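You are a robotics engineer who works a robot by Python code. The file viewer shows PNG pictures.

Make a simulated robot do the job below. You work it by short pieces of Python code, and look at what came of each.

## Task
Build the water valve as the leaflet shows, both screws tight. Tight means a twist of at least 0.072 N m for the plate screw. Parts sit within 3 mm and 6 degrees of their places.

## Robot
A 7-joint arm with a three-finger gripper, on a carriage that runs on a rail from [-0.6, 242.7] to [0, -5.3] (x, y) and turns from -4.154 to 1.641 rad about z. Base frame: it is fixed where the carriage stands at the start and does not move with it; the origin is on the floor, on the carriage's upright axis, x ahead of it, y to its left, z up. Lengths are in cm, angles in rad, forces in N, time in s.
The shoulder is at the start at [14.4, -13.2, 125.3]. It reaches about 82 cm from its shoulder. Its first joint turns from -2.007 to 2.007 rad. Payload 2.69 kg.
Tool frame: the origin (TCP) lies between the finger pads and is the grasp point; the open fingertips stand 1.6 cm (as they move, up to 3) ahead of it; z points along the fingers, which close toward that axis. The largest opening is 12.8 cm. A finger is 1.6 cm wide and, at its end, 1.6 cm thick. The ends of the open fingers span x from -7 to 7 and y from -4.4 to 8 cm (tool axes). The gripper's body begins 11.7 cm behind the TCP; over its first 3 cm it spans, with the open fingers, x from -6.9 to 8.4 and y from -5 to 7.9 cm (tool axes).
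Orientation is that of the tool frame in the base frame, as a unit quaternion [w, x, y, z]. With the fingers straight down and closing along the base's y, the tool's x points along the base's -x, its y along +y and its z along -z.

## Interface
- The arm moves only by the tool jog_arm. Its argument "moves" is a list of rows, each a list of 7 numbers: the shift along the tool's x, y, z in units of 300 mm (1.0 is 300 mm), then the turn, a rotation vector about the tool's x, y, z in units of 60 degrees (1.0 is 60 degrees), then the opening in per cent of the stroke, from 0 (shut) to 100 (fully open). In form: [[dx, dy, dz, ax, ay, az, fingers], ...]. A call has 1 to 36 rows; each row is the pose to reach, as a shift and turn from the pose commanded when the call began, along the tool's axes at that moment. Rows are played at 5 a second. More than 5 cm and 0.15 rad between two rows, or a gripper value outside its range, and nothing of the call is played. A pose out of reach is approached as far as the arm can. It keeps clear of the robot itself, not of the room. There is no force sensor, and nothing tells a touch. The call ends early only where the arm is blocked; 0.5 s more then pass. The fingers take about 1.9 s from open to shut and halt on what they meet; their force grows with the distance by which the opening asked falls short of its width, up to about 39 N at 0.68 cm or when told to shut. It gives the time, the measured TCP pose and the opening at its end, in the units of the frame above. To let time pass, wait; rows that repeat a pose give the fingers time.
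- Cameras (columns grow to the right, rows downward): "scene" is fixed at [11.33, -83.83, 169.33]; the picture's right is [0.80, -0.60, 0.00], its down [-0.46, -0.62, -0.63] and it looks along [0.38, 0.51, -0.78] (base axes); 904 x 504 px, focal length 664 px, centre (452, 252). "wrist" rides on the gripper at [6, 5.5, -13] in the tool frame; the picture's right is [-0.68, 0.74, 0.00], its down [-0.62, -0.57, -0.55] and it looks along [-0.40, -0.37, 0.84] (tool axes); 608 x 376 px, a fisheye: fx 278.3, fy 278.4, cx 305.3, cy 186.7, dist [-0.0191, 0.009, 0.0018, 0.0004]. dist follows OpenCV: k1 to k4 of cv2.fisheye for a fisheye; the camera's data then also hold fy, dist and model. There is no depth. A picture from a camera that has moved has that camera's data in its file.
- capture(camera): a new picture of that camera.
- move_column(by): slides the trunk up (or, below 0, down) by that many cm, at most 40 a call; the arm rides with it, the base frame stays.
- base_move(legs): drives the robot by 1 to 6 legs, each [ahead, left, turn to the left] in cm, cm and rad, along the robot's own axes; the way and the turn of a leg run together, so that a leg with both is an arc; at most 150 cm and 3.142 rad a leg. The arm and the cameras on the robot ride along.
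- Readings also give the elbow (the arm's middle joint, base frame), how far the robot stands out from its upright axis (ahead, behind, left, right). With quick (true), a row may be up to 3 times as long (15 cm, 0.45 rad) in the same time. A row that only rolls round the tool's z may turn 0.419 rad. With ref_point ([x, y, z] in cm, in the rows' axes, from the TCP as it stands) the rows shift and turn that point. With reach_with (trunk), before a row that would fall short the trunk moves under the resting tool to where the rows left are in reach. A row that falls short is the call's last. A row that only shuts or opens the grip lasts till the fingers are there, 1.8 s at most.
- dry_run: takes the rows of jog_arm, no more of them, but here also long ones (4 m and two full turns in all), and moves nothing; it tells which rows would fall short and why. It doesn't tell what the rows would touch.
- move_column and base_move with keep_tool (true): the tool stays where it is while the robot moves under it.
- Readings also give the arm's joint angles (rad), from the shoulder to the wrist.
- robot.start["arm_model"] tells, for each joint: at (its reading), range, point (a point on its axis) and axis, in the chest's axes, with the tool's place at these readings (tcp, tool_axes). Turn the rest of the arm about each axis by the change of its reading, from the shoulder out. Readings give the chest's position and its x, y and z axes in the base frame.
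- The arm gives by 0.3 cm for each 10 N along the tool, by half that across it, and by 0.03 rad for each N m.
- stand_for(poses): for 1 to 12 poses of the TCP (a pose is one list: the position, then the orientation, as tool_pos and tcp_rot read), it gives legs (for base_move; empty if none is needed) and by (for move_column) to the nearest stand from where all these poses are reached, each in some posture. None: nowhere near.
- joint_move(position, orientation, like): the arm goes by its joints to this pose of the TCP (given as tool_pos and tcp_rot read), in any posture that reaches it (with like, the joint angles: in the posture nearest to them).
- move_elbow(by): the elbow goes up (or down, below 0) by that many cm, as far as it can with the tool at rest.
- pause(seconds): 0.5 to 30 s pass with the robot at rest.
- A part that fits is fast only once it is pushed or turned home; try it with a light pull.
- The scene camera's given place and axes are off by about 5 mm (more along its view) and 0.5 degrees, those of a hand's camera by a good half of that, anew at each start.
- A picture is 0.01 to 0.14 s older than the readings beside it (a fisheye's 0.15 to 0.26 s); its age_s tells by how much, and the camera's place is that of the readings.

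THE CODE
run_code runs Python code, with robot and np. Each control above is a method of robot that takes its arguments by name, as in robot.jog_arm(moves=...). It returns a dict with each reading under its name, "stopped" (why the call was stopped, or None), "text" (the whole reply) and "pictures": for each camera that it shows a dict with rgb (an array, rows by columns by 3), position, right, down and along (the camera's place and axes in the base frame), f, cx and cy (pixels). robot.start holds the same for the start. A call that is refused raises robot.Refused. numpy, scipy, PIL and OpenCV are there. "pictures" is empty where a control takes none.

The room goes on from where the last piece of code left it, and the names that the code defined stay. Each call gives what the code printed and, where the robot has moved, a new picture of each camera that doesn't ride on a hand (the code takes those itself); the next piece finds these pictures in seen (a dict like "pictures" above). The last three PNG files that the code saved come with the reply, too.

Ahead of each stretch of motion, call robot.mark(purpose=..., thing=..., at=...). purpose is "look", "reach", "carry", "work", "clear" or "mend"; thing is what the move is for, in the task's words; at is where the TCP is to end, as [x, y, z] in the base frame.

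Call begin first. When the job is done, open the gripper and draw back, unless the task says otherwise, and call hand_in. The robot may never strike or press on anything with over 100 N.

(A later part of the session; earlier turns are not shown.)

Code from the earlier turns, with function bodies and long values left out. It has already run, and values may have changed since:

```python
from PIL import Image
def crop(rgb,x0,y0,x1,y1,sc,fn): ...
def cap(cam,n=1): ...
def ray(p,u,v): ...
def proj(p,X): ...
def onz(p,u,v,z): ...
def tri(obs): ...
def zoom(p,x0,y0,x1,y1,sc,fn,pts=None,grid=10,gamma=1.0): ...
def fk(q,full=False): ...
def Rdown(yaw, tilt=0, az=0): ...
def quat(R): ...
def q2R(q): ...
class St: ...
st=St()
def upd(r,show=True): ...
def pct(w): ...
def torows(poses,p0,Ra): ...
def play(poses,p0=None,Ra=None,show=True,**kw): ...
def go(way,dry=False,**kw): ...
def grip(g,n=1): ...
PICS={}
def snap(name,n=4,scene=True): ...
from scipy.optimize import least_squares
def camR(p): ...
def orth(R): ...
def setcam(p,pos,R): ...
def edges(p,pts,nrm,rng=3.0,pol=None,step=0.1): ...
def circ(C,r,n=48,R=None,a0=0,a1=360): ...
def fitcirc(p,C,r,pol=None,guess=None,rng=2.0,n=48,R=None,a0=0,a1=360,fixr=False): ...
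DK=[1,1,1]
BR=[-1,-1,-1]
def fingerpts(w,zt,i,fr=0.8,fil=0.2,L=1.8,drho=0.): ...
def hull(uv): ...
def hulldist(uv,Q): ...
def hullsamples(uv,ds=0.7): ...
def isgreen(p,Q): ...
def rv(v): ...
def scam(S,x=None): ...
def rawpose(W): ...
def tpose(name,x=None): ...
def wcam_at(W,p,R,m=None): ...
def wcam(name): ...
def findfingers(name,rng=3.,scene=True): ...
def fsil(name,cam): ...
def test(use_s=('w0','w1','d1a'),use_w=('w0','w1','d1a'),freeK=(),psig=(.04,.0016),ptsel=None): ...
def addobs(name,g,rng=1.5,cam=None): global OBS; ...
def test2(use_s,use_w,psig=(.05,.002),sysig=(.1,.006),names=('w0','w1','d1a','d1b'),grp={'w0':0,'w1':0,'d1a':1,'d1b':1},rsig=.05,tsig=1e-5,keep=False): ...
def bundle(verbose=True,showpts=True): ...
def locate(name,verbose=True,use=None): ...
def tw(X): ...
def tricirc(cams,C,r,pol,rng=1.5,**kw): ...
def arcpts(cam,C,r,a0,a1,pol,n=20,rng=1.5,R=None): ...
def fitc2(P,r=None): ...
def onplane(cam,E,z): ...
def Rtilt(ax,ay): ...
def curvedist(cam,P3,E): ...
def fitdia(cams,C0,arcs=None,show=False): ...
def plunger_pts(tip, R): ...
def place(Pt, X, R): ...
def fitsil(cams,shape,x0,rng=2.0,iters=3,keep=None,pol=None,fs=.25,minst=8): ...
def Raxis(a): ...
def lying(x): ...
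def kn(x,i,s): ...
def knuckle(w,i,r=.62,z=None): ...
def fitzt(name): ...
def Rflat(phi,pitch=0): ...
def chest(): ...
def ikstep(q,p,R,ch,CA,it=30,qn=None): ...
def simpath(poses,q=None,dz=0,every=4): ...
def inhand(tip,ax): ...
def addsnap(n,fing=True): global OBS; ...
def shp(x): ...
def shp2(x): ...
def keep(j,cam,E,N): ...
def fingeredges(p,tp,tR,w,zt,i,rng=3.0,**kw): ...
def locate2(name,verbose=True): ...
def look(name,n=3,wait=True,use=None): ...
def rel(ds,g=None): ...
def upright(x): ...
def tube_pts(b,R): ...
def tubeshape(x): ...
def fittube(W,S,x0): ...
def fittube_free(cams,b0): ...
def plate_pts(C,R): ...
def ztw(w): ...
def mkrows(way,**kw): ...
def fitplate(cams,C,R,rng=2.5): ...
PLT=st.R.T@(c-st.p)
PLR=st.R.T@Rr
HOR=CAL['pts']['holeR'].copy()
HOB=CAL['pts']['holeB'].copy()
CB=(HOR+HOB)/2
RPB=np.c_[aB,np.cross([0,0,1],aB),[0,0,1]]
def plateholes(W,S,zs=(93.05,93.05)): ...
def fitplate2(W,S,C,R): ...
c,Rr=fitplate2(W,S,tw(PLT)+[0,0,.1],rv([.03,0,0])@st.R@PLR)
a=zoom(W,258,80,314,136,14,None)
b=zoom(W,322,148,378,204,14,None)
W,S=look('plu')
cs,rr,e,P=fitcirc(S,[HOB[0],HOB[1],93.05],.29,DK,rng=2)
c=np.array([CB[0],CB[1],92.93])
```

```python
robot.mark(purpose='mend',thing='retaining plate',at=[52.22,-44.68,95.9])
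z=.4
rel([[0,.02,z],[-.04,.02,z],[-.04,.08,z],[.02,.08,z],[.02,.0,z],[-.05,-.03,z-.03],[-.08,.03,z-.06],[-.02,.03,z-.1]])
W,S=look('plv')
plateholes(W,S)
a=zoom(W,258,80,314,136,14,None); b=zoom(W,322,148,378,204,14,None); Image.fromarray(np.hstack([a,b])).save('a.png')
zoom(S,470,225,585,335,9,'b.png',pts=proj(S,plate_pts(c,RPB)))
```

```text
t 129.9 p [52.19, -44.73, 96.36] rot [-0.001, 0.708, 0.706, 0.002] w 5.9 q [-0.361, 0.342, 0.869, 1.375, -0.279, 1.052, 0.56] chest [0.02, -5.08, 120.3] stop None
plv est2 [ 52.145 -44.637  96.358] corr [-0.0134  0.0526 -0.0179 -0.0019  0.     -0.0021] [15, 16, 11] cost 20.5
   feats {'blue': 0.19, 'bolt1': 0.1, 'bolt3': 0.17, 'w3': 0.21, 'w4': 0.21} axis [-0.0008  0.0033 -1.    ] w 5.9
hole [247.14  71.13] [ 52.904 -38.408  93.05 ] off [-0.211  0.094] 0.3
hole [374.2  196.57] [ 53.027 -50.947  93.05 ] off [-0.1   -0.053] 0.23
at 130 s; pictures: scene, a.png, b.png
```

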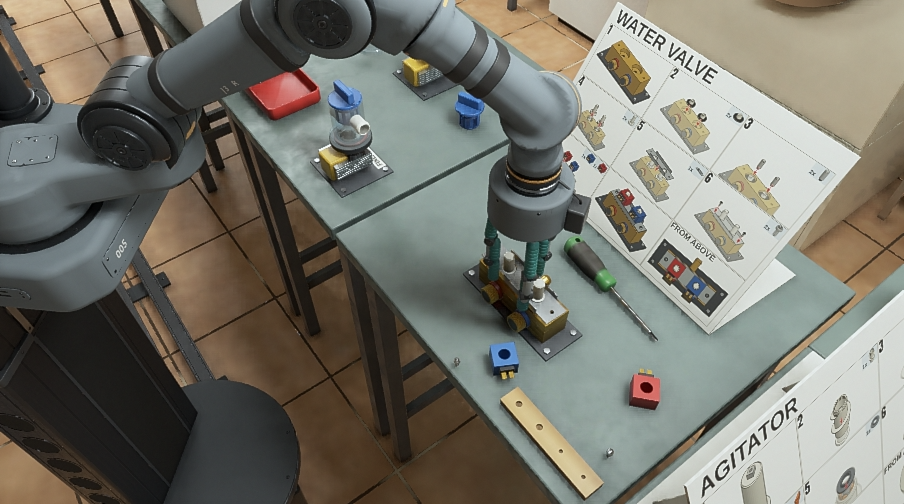

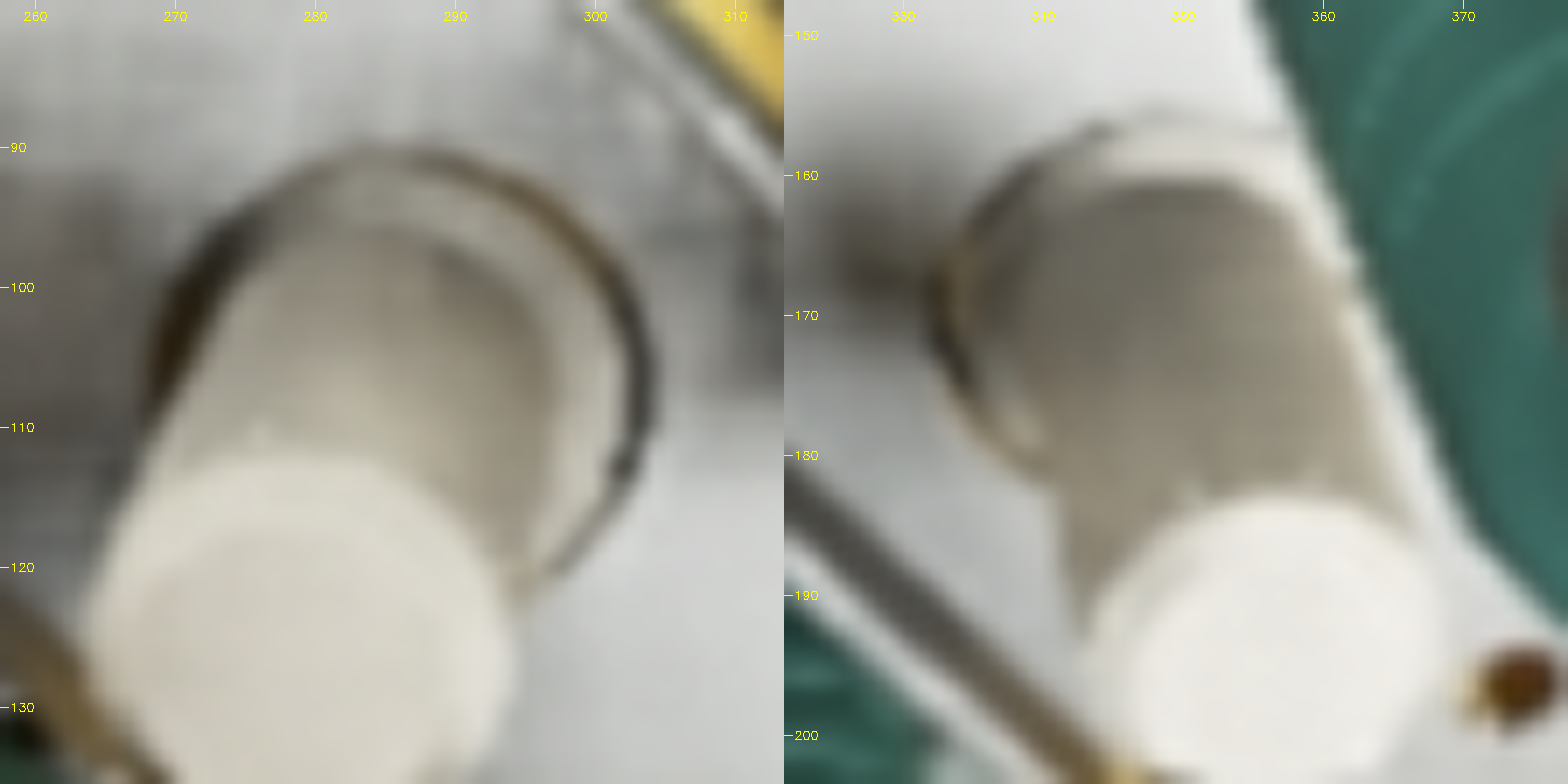

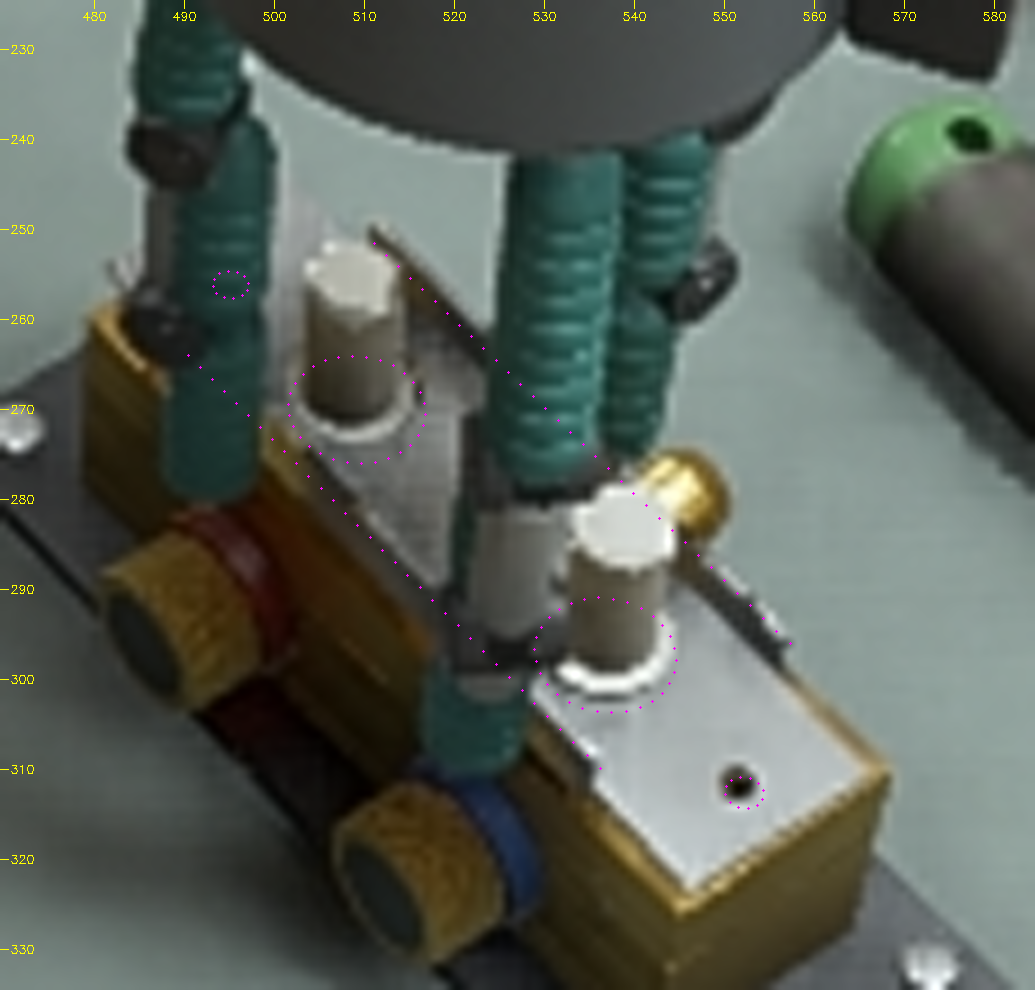

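```python
rel([[0,0,.25],[0,0,.42]])
W,S=look('plw',n=6)
TR=tricirc([W,S],[53.1,-41.65,96.3],.76,BR,rng=2); TB=tricirc([W,S],[53.16,-47.69,96.3],.76,BR,rng=2)
def collar(name,zp):
    W=wcam(name); p,R=tpose(name); hc=p+R@[3.0,.94,0]; hc[2]=zp+.15
    Eh=np.vstack([arcpts(W,hc,1.09,a0,a1,DK,n=20,rng=1.5) for a0,a1 in [(-70,130)]]); ch,_=fitc2(onplane(W,Eh,zp+.15),1.09)
    cc=np.array([ch[0],ch[1],93.37]); Ec=arcpts(W,cc,1.0,-70,60,BR,n=24,rng=1.5); c1,_=fitc2(onplane(W,Ec,93.37),1.0)
    Et=arcpts(W,cc,.77,-60,70,None,n=24,rng=1.8); c2,_=fitc2(onplane(W,Et,93.37),.77)
    print(name,'hole',ch[:2],'collar',c1[:2],'tube foot',c2[:2],'collar-hole',(c1-ch)[:2].round(3),(c2-ch)[:2].round(3)); return np.vstack([Eh,Ec,Et])
for n in ['plq','plr','pls','plt','plu','plv','plw']:
    E=collar(n,tpose(n)[0][2]-(2.99 if n=='plq' else 2.95))
a=zoom(W,258,80,314,136,14,None,pts=E); b=zoom(W,322,148,378,204,14,None); Image.fromarray(np.hstack([a,b])).save('a.png')
zoom(S,490,240,530,285,22,'b.png')
```

```text
t 131.2 p [52.16, -44.67, 96.51] rot [-0.002, 0.708, 0.707, 0.0] w 5.9 q [-0.361, 0.34, 0.864, 1.377, -0.286, 1.059, 0.562] chest [0.04, -5.09, 120.28] stop None
plw est2 [ 52.158 -44.641  96.552] corr [ 0.0391  0.0077  0.0359 -0.0021  0.0001 -0.0013] [19, 16, 8] cost 26.5
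   feats {'blue': 0.15, 'bolt1': 0.13, 'bolt3': 0.16, 'w3': 0.34, 'w4': 0.29} axis [-0.0036  0.0012 -1.    ] w 5.9
   [282.43 121.51] 0.742 0.36
   [510.28 255.61] 0.725 0.2
  -> [ 53.1   -41.608  96.298] [0.017, 0.017]
   [354.92 192.63] 0.778 0.29
   [538.87 282.99] 0.785 0.11
  -> [ 53.133 -47.634  96.333] [0.004, 0.004]
plq hole [ 53.213 -41.695] collar [ 53.165 -41.648] tube foot [ 53.154 -41.621] collar-hole [-0.048  0.047] [-0.059  0.074]
plr hole [ 53.12  -41.725] collar [ 53.094 -41.665] tube foot [ 53.124 -41.625] collar-hole [-0.026  0.06 ] [0.004 0.1  ]
pls hole [ 53.106 -41.703] collar [ 53.102 -41.656] tube foot [ 53.141 -41.612] collar-hole [-0.004  0.047] [0.035 0.091]
plt hole [ 53.292 -41.658] collar [ 53.254 -41.618] tube foot [ 54.081 -41.525] collar-hole [-0.038  0.04 ] [0.789 0.133]
plu hole [ 53.233 -41.666] collar [ 53.157 -41.645] tube foot [ 53.119 -41.634] collar-hole [-0.076  0.021] [-0.114  0.032]
plv hole [ 53.09  -41.629] collar [ 53.041 -41.598] tube foot [ 52.967 -41.611] collar-hole [-0.049  0.031] [-0.123  0.018]
plw hole [ 53.084 -41.655] collar [ 53.148 -41.59 ] tube foot [ 53.045 -41.636] collar-hole [0.064 0.065] [-0.039  0.019]
at 132 s; pictures: scene, a.png, b.png
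```

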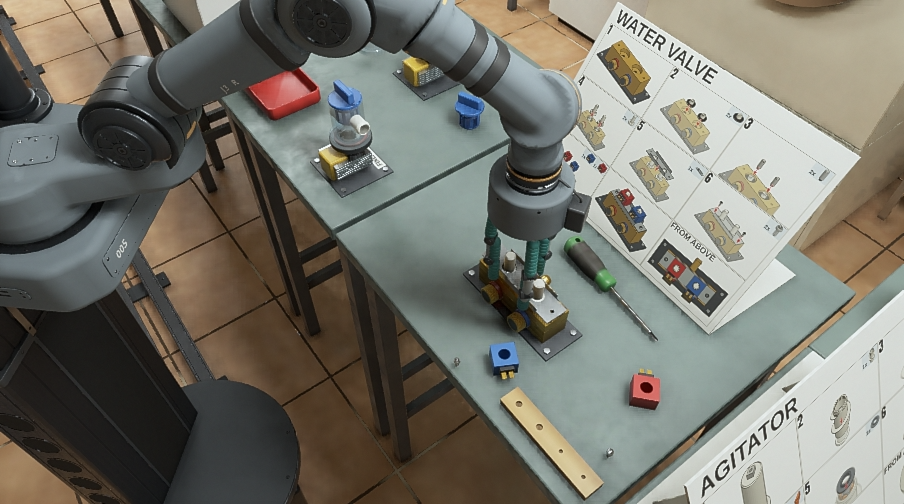

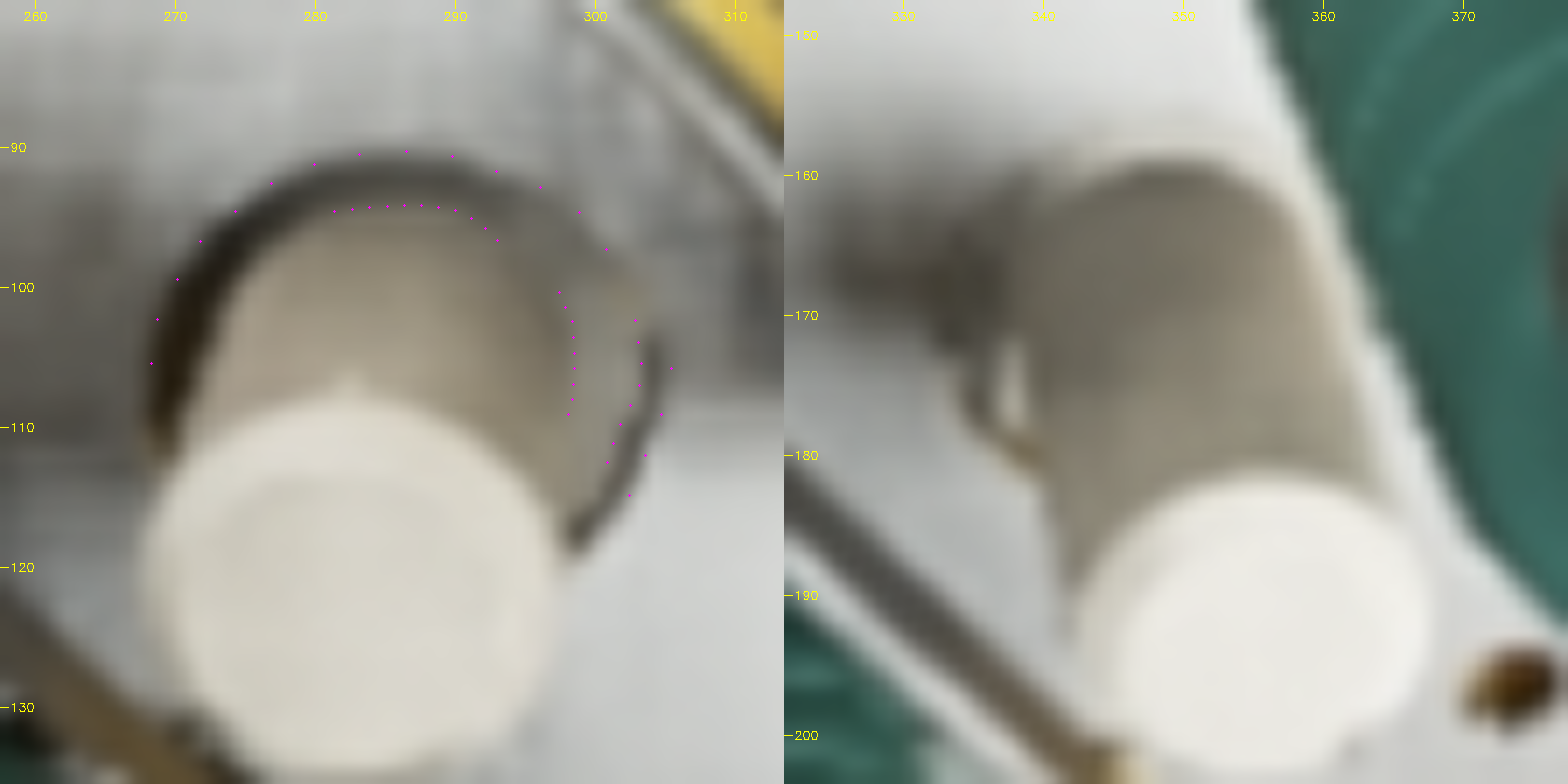

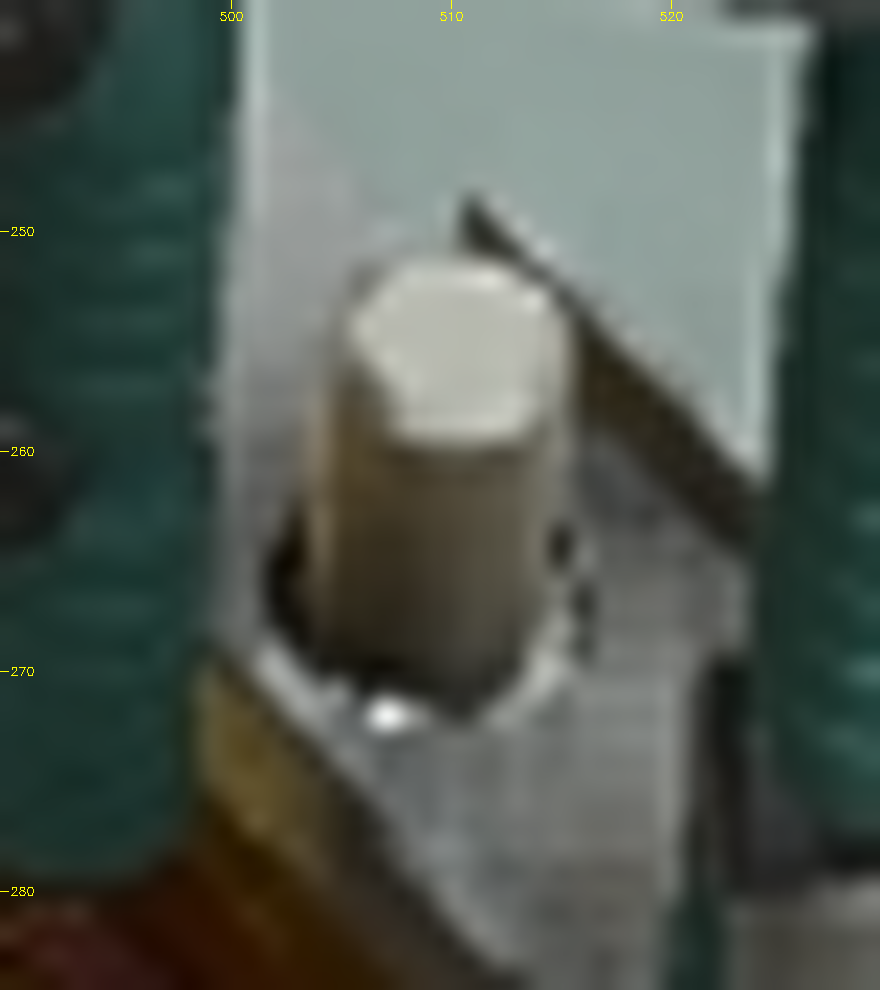

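```python
rel([[0,.02,-.2],[0,.02,-.4],[0,.02,-.5]])
W,S=look('plx'); E=collar('plx',st.p[2]-2.95)
plateholes(W,S)
a=zoom(W,258,80,314,136,14,None); b=zoom(W,322,148,378,204,14,None); Image.fromarray(np.hstack([a,b])).save('a.png')
zoom(S,470,225,585,335,9,'b.png',pts=proj(S,plate_pts(c,RPB)))
```

```text
t 132.3 p [52.22, -44.57, 96.39] rot [0.002, 0.708, 0.706, -0.002] w 5.9 q [-0.424, 0.421, 0.881, 1.358, -0.288, 1.054, 0.548] chest [0.09, -4.97, 120.34] stop None
plx est2 [ 52.228 -44.637  96.221] corr [ 0.0085  0.0149 -0.0556 -0.0005  0.0011 -0.0003] [19, 8, 14] cost 28.2
   feats {'blue': 0.16, 'bolt1': 0.16, 'bolt3': 0.24, 'w3': 0.23, 'w4': 0.17} axis [-0.0036 -0.0087 -1.    ] w 5.9
plx hole [ 53.176 -41.632] collar [ 53.099 -41.648] tube foot [ 53.128 -41.62 ] collar-hole [-0.077 -0.016] [-0.048  0.012]
hole [247.26  71.07] [ 53.027 -38.452  93.05 ] off [-0.088  0.051] 0.29
hole [373.74 196.81] [ 53.096 -50.929  93.05 ] off [-0.032 -0.036] 0.26
at 133 s; pictures: scene, a.png, b.png
```

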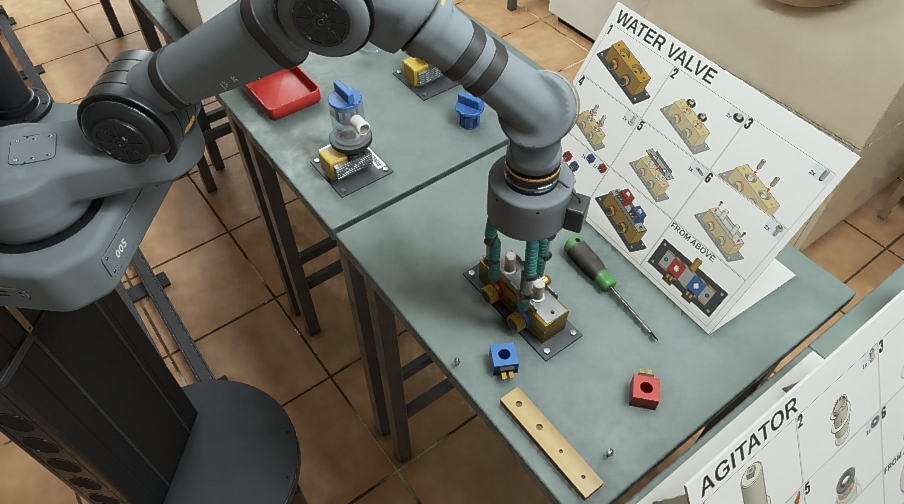

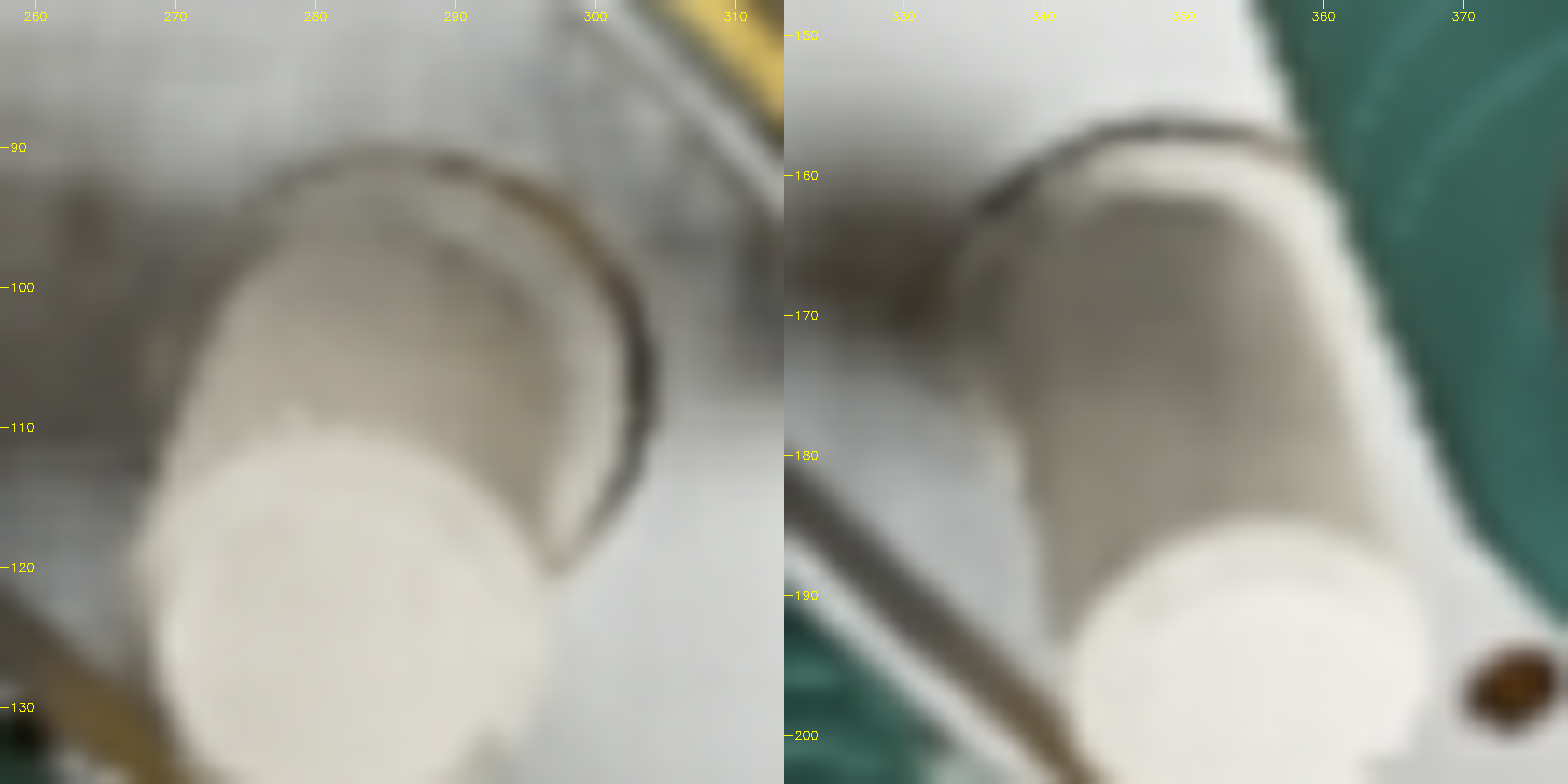

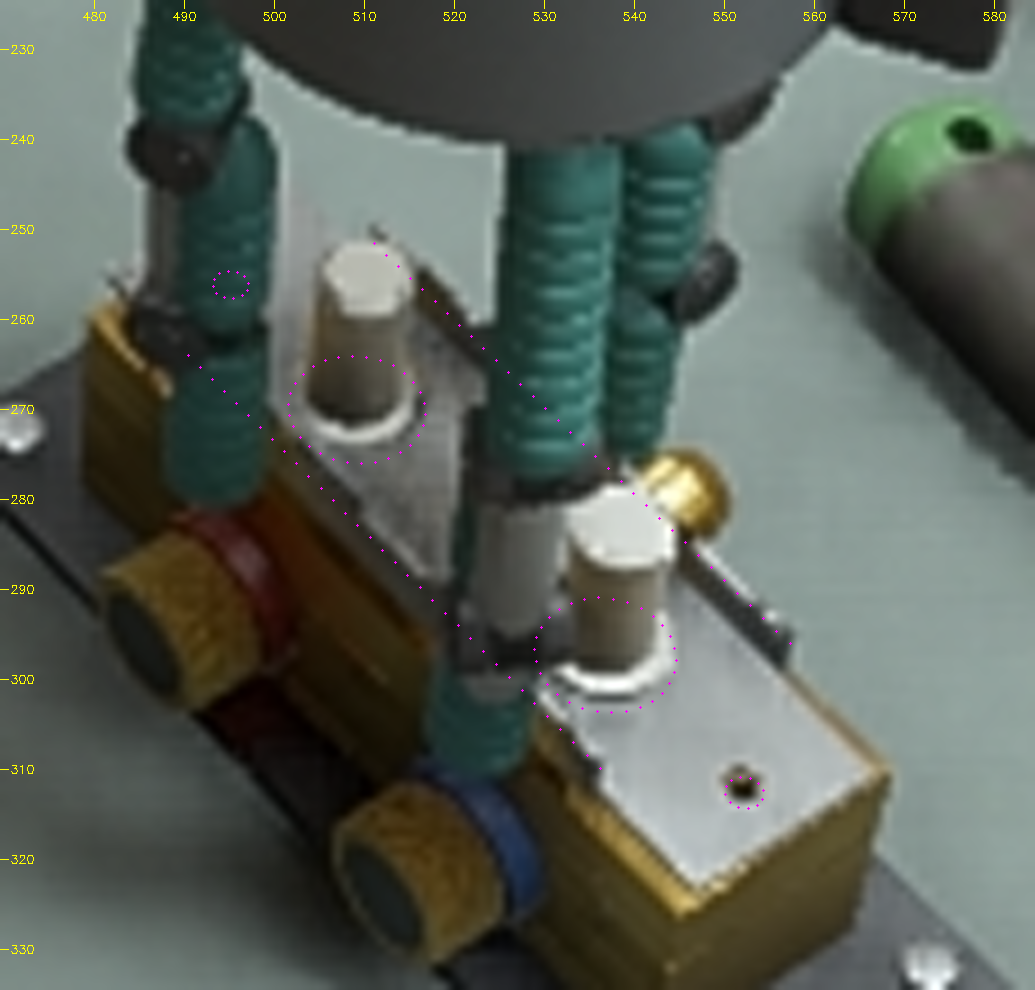

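```python
W,S=look('ply',wait=False); print(st.p,st.r['tool_pos'],st.g)
zoom(W,150,60,460,300,3,'a.png',gamma=.8)
c=proj(S,[53.1,-44.7,93]); print(c)
zoom(S,c[0]-70,c[1]-60,c[0]+70,c[1]+50,7,'b.png',gamma=.8)
Image.fromarray(S['rgb']).save('c.png')
```

```text
ply est2 [ 52.228 -44.636  96.206] corr [ 0.01    0.0498 -0.0009 -0.0006  0.0015 -0.0007] [18, 8, 18] cost 31.3
   feats {'blue': 0.21, 'bolt1': 0.16, 'bolt3': 0.31, 'w3': 0.22, 'w4': 0.16} axis [-0.0043 -0.009  -1.    ] w 5.9
[ 52.22825103 -44.63560526  96.20619119] [52.23, -44.57, 96.36] 41.79687499999999
[522.58709587 283.83579861]
at 133 s; pictures: a.png, b.png, c.png
```

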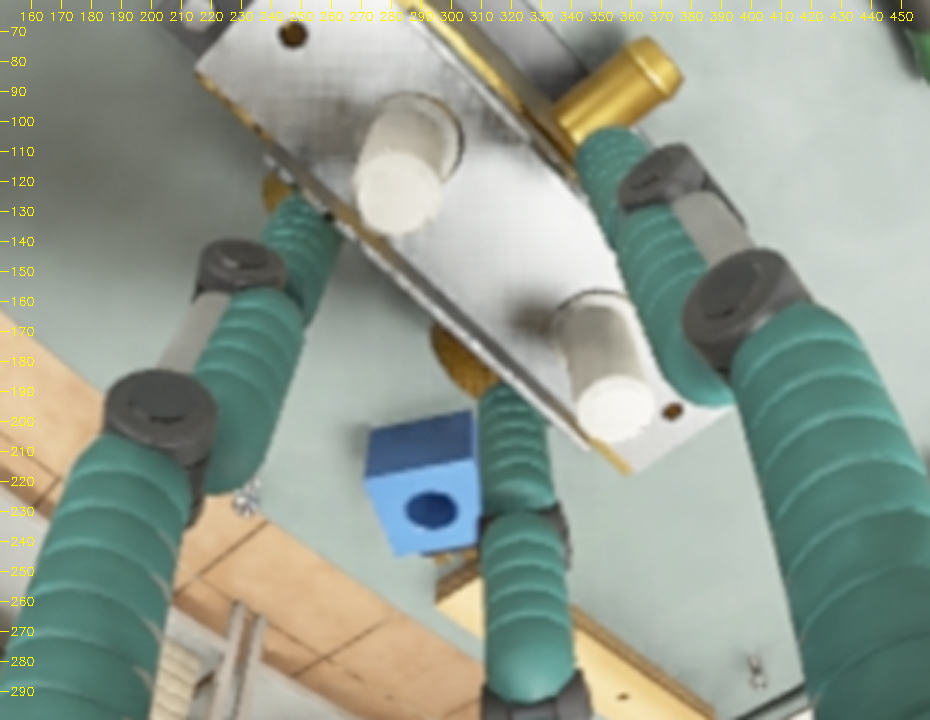

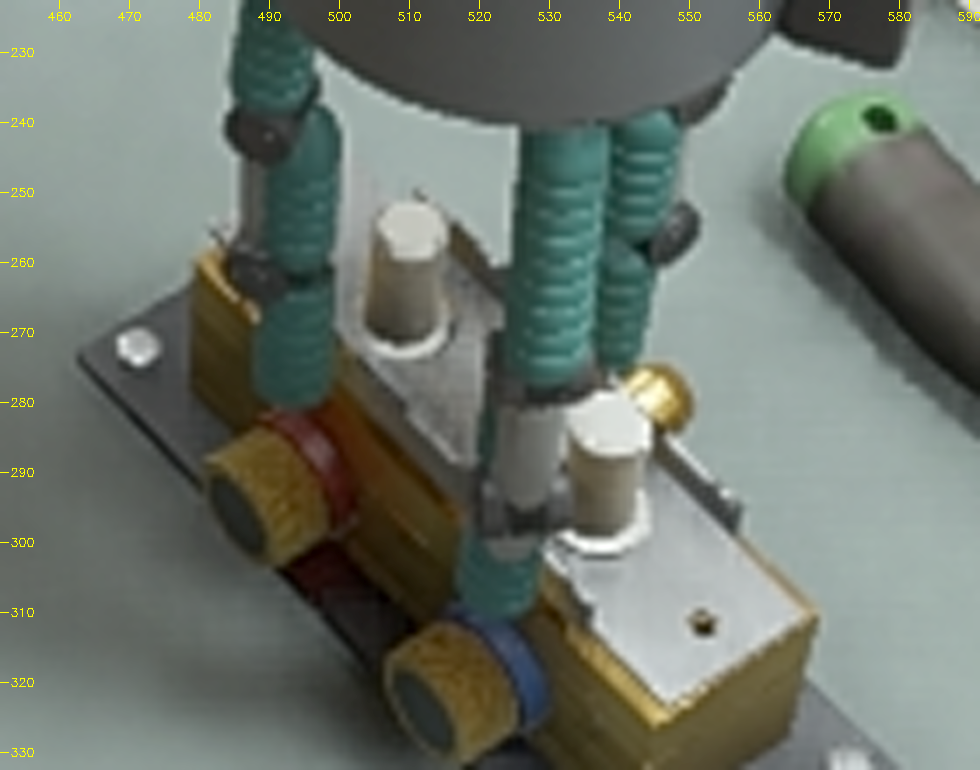

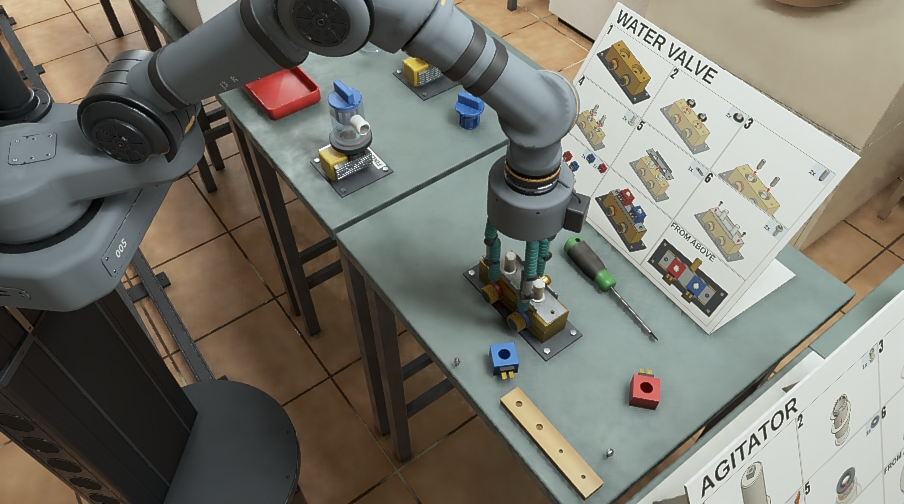

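```python
robot.mark(purpose='carry',thing='retaining plate',at=[52.2,-44.65,95.9])
rel([[-.01,-.01,-.12],[-.02,-.03,-.26],[-.03,-.04,-.35]])
W,S=look('plz'); collar('plz',92.95); plateholes(W,S)
zoom(W,190,40,410,230,4,'a.png',gamma=.8)
zoom(S,c[0]-70,c[1]-60,c[0]+70,c[1]+50,7,'b.png',gamma=.8)
```

```text
t 133.6 p [52.17, -44.63, 96.08] rot [0.005, 0.707, 0.707, -0.005] w 5.9 q [-0.431, 0.426, 0.883, 1.365, -0.29, 1.033, 0.56] chest [0.06, -4.94, 120.34] stop None
plz est2 [ 52.23  -44.651  96.031] corr [ 0.0351  0.0276  0.0307 -0.0013  0.0005 -0.001 ] [19, 10, 9] cost 27.6
   feats {'blue': 0.17, 'bolt1': 0.06, 'bolt3': 0.2, 'w3': 0.29, 'w4': 0.27} axis [-0.0005 -0.0148 -0.9999] w 5.9
plz hole [ 53.173 -41.678] collar [ 53.141 -41.633] tube foot [ 53.124 -41.619] collar-hole [-0.032  0.045] [-0.049  0.059]
hole [247.75  70.82] [ 53.121 -38.496  93.05 ] off [0.007 0.006] 0.28
hole [374.04 197.71] [ 53.123 -50.934  93.05 ] off [-0.005 -0.04 ] 0.26
at 134 s; pictures: scene, a.png, b.png
```

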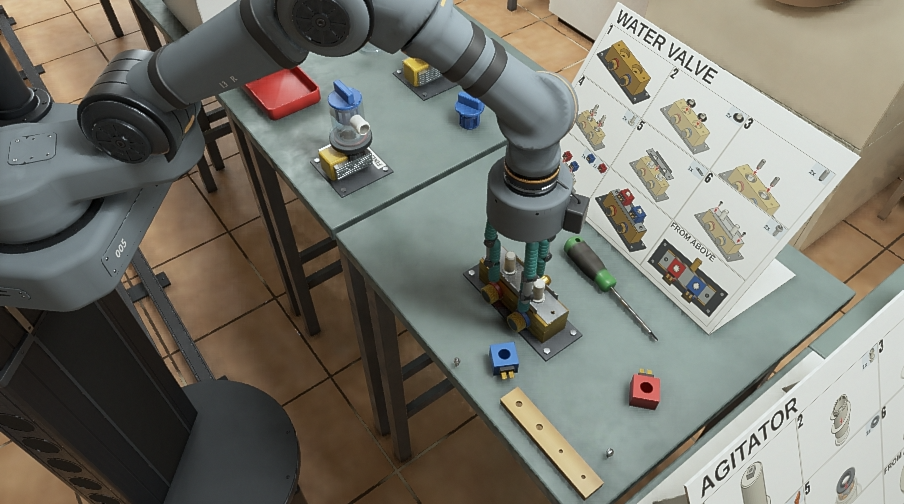

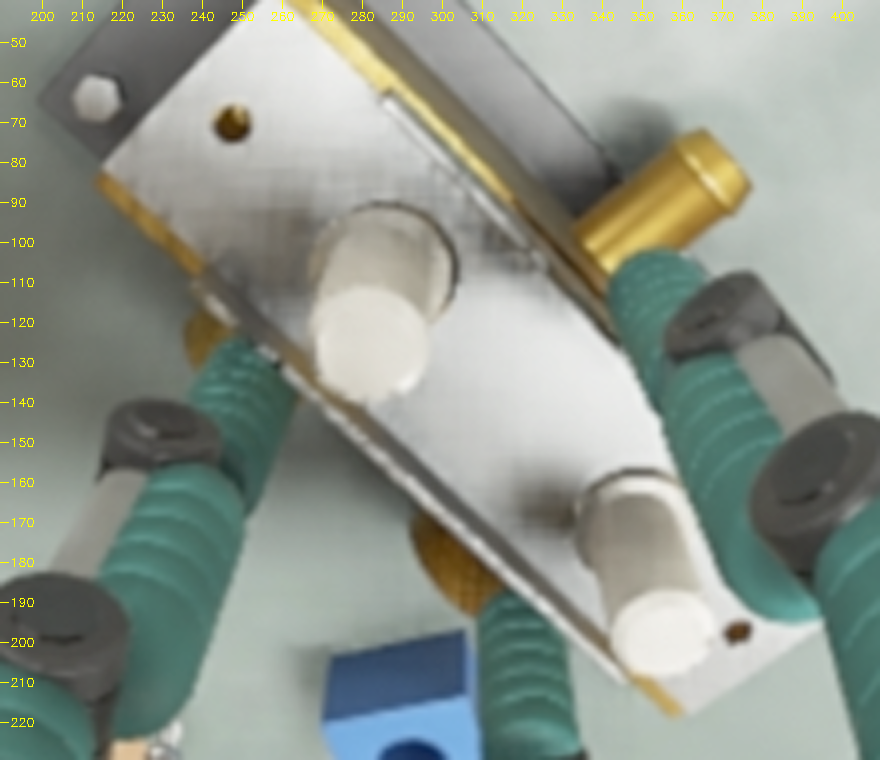

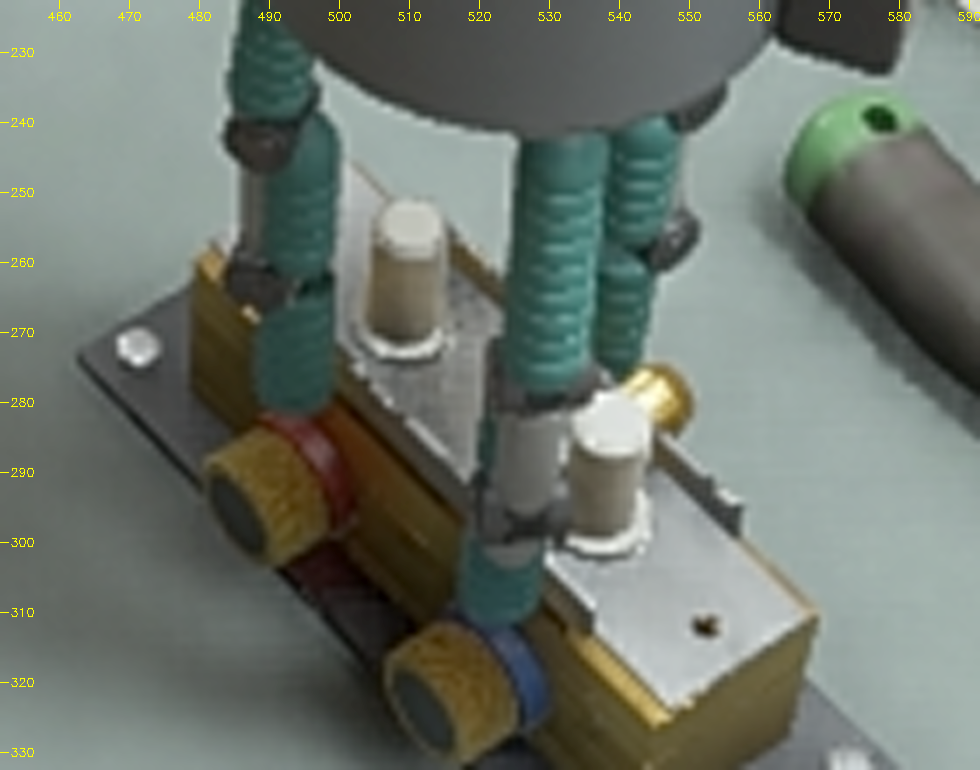

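```python
W,S=wcam('plz'),scam(PICS['plz'][1])
cs,rr,e,P=fitcirc(S,[53.12,-50.93,93.08],.29,DK,rng=2); print(cs,rr,e)
try: print(tri([(W,(374.04,197.71)),(S,cs)]))
except Exception as ex: print(ex)
pts=[]
for z in (93.08,):
    for t in np.linspace(0,1,25):
        pts+= [[53.12-2,-44.7-4.95+9.9*t,92.93],[53.12-2,-44.7-4.95+9.9*t,93.93],[53.12+2,-44.7-4.95+9.9*t,93.93]]
zoom(S,470,235,575,335,9,'a.png',gamma=.7,pts=proj(S,np.array(pts)))
zoom(S,470,235,575,335,9,'b.png',gamma=.7)
```

```text
[552.19025714 312.20050103] 0.2327466789974172 0.09833932853520408
not enough values to unpack (expected 3, got 2)
at 134 s; pictures: a.png, b.png
```

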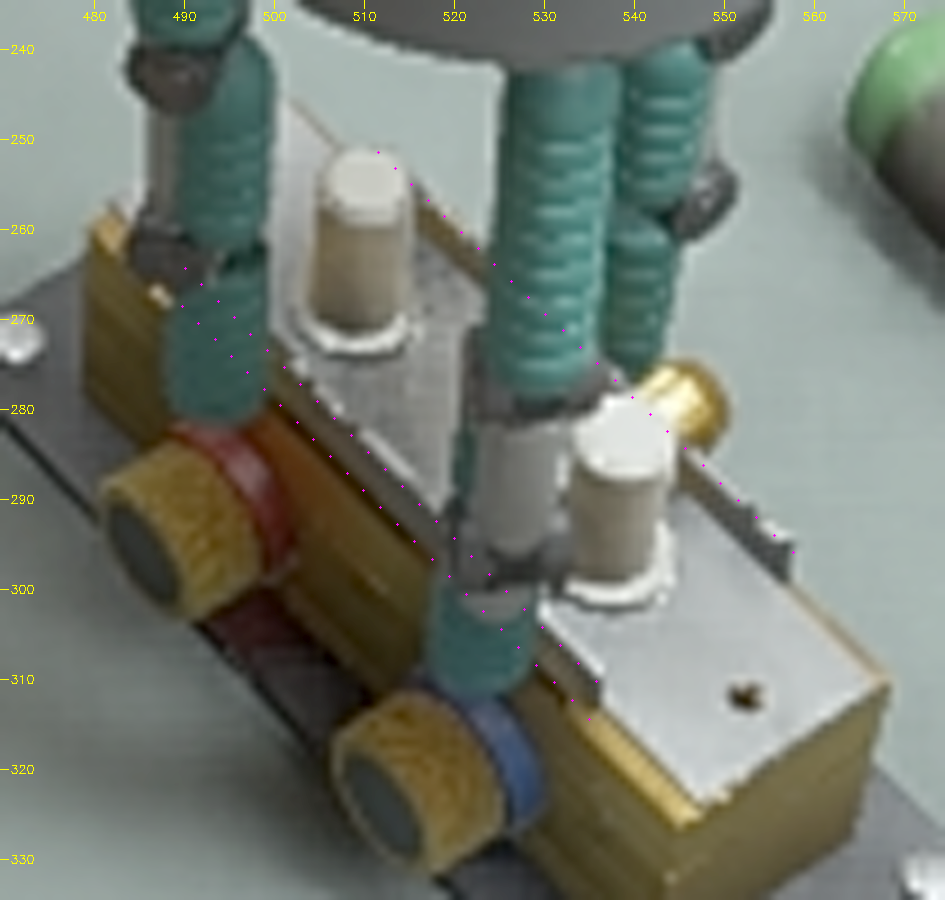

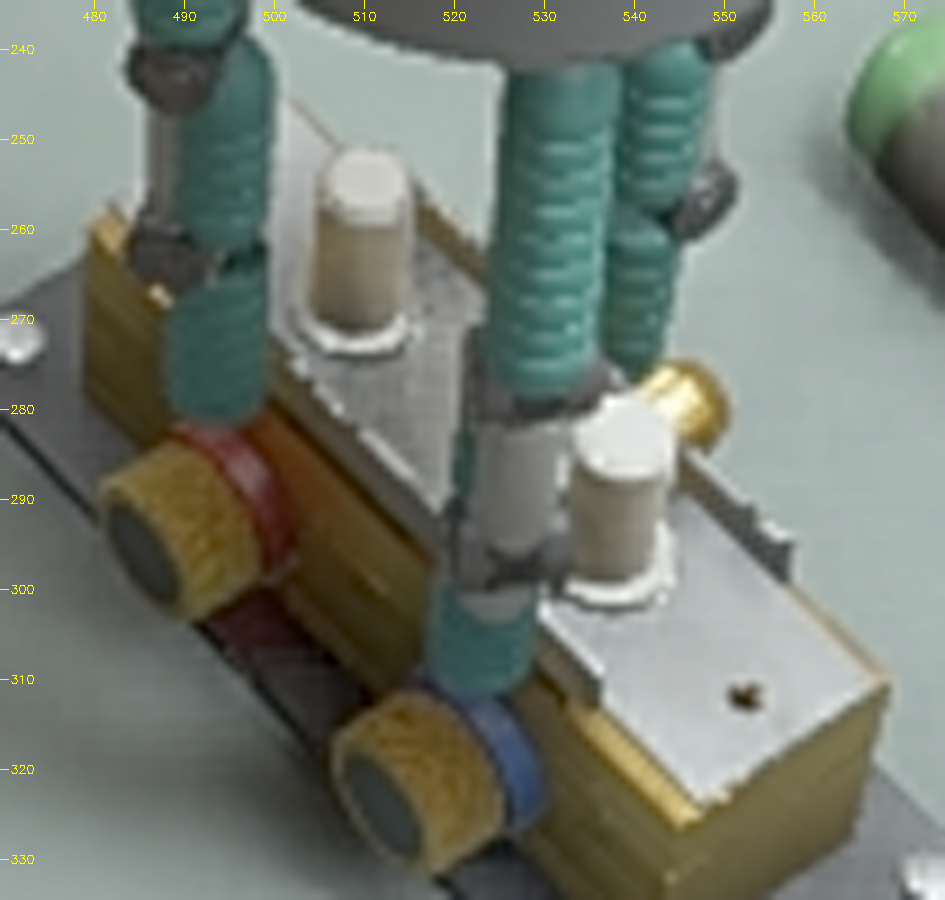

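```python
print(tri([(W,374.04,197.71),(S,*cs)]))
print(list(PICS))
for nm in PICS:
    try:
        Wc=wcam(nm)
    except Exception as e: continue
    out=[]
    for X in ([39.5,-47.2,89.3],[47,-69,89.3],[65.5,-50.7,89.6]):
        u=proj(Wc,X); ok=15<u[0]<595 and 10<u[1]<365
        g=isgreen(Wc,np.array([u]))[0][0] if ok else True
        out.append((u.round(0).tolist(),round(float(np.linalg.norm(np.array(X)-Wc['position'])),1)) if ok and not g else None)
    print(nm,out)
Sm=dict(S); 
ims=[zoom(S,441,346,471,376,16,None,grid=5),zoom(S,595,437,625,467,16,None,grid=5)]
Image.fromarray(np.hstack(ims)).save('a.png')
```

```text
(array([ 53.14049959, -50.87038114,  93.1290523 ]), [0.004, 0.004])
['w1', 'd1a', 'w0', 'd1b', 'd1c', 'd1g', 'd1p', 'd1q', 'd2a', 'd2p', 'd2q', 'p1a', 'p1g', 'p1p', 'p1q', 'p1r', 'p1s', 'p2a', 'p2g', 'p2l', 'p2p', 'p2q', 'p2r', 't1a', 't1p', 't1q', 't1r', 't1s', 't2a', 't2p', 't2q', 't2r', 't2s', 't2t', 't2u', 't2v', 't2w', 't2x', 't2y', 'pla', 'plg', 'plp', 'plq', 'plr', 'pls', 'plt', 'plu', 'plv', 'plw', 'plx', 'ply', 'plz']
w1 [([320.0, 167.0], 47.3), ([266.0, 250.0], 60.5), ([384.0, 253.0], 63.0)]
d1a [([279.0, 160.0], 25.1), None, ([491.0, 218.0], 36.7)]
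w0 [([318.0, 149.0], 53.5), ([269.0, 228.0], 65.4), None]
d1b [None, None, None]
d1c [None, None, None]
d1g [None, ([325.0, 339.0], 37.4), None]
d1p [([157.0, 166.0], 27.7), ([239.0, 305.0], 41.1), ([413.0, 223.0], 29.9)]
d1q [([153.0, 173.0], 26.8), ([238.0, 312.0], 40.5), ([417.0, 231.0], 29.1)]
d2a [([89.0, 218.0], 31.9), None, ([335.0, 279.0], 27.6)]
d2p [([151.0, 104.0], 25.4), None, ([434.0, 173.0], 26.9)]
d2q [([144.0, 111.0], 24.4), None, ([438.0, 183.0], 26.1)]
p1a [([102.0, 235.0], 35.7), None, None]
p1g [([92.0, 248.0], 34.4), None, None]
p1p [([154.0, 103.0], 26.5), None, ([428.0, 170.0], 27.6)]
p1q [([154.0, 102.0], 26.0), None, None]
p1r [([151.0, 106.0], 25.6), None, None]
p1s [([151.0, 107.0], 25.6), None, ([432.0, 175.0], 27.1)]
p2a [None, ([354.0, 341.0], 41.3), ([429.0, 191.0], 22.0)]
p2g [None, ([357.0, 353.0], 40.5), ([440.0, 204.0], 20.8)]
p2l [([209.0, 246.0], 37.2), ([350.0, 300.0], 45.0), ([403.0, 149.0], 28.3)]
p2p [None, None, None]
p2q [None, None, ([298.0, 165.0], 34.1)]
p2r [None, None, ([302.0, 161.0], 34.0)]
t1a [None, ([269.0, 347.0], 49.8), None]
t1p [([171.0, 94.0], 28.7), None, None]
t1q [([157.0, 100.0], 26.7), None, ([427.0, 168.0], 28.1)]
t1r [([152.0, 104.0], 25.8), None, None]
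t1s [([152.0, 104.0], 25.7), None, None]
t2a [([261.0, 293.0], 35.2), ([301.0, 359.0], 54.9), None]
t2p [([173.0, 148.0], 30.7), None, None]
t2q [([163.0, 158.0], 28.8), ([239.0, 297.0], 41.8), None]
t2r [([160.0, 161.0], 28.2), ([238.0, 300.0], 41.4), ([410.0, 218.0], 30.4)]
t2s [([161.0, 162.0], 28.5), ([239.0, 300.0], 41.7), ([409.0, 219.0], 30.6)]
t2t [([160.0, 163.0], 28.1), ([239.0, 302.0], 41.4), None]
t2u [([158.0, 165.0], 27.8), ([239.0, 304.0], 41.1), ([412.0, 223.0], 30.0)]
t2v [([162.0, 160.0], 28.6), ([240.0, 298.0], 41.7), None]
t2w [([160.0, 163.0], 28.1), ([239.0, 302.0], 41.4), ([411.0, 221.0], 30.2)]
t2x [([158.0, 165.0], 28.0), ([238.0, 303.0], 41.4), ([411.0, 222.0], 30.1)]
t2y [([171.0, 152.0], 30.4), ([243.0, 287.0], 43.0), None]
pla [([72.0, 227.0], 35.3), ([112.0, 321.0], 53.4), None]
plg [([64.0, 235.0], 34.2), ([109.0, 328.0], 52.7), None]
plp [None, ([397.0, 269.0], 39.8), ([459.0, 77.0], 27.5)]
plq [([230.0, 225.0], 28.5), ([401.0, 287.0], 38.0), ([476.0, 85.0], 24.8)]
plr [([231.0, 228.0], 28.2), ([404.0, 288.0], 37.7), ([478.0, 84.0], 24.6)]
pls [([231.0, 228.0], 28.2), ([404.0, 288.0], 37.7), ([478.0, 84.0], 24.6)]
plt [([231.0, 226.0], 28.5), ([403.0, 287.0], 38.0), ([476.0, 85.0], 24.7)]
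plu [([231.0, 228.0], 28.3), ([403.0, 288.0], 37.8), ([477.0, 85.0], 24.6)]
plv [([232.0, 227.0], 28.3), ([405.0, 287.0], 37.8), ([478.0, 84.0], 24.7)]
plw [([232.0, 225.0], 28.4), ([404.0, 286.0], 37.9), ([477.0, 83.0], 24.8)]
plx [([231.0, 227.0], 28.2), ([403.0, 287.0], 37.9), ([478.0, 84.0], 24.6)]
ply [([231.0, 227.0], 28.2), ([403.0, 287.0], 37.9), ([478.0, 84.0], 24.5)]
plz [([230.0, 228.0], 28.1), ([403.0, 287.0], 37.8), ([478.0, 85.0], 24.4)]
at 134 s; pictures: a.png
```

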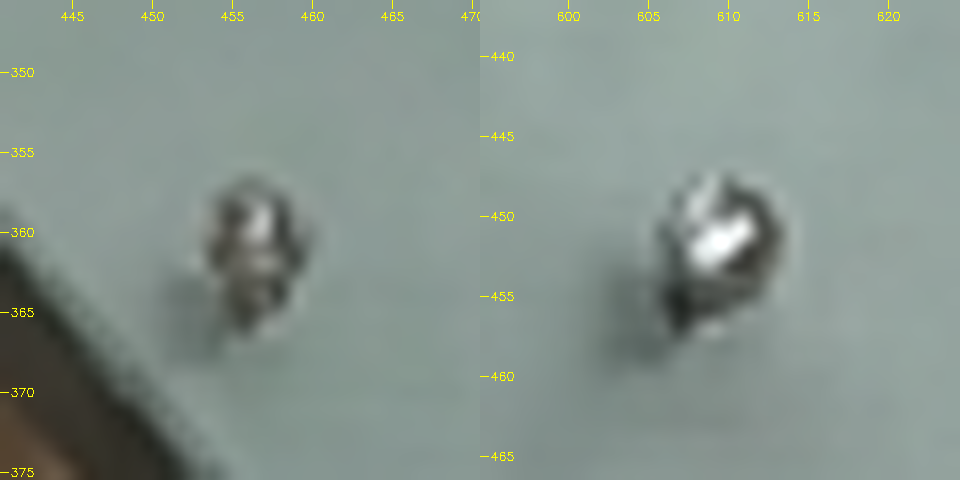

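```python
def crop(cam,X,h=14,sc=12,pts=None,gamma=1.0,grid=5):
    u=proj(cam,X); x0=int(round(u[0]))-h; y0=int(round(u[1]))-h
    im=zoom(cam,x0,y0,x0+2*h,y0+2*h,sc,None,pts=None if pts is None else proj(cam,pts),grid=grid,gamma=gamma)
    o=np.zeros((2*h*sc,2*h*sc,3),np.uint8); o[:im.shape[0],:im.shape[1]]=im; return o
def sheet(ims,n,fn):
    ims=list(ims)
    while len(ims)%n: ims.append(np.zeros_like(ims[0]))
    Image.fromarray(np.vstack([np.hstack(ims[i:i+n]) for i in range(0,len(ims),n)])).save(fn)
X1=[39.5,-47.2,89.0]; X2=[47,-69,89.0]
sheet([crop(wcam(n),X1,15,12) for n in ['d1a','d1q','d2q','p1s','t2x','plw']],3,'a.png')
sheet([crop(wcam(n),X2,15,12) for n in ['d1g','d1q','p2a','t2x','plw','plz']],3,'b.png')
```

```text
at 134 s; pictures: a.png, b.png
```

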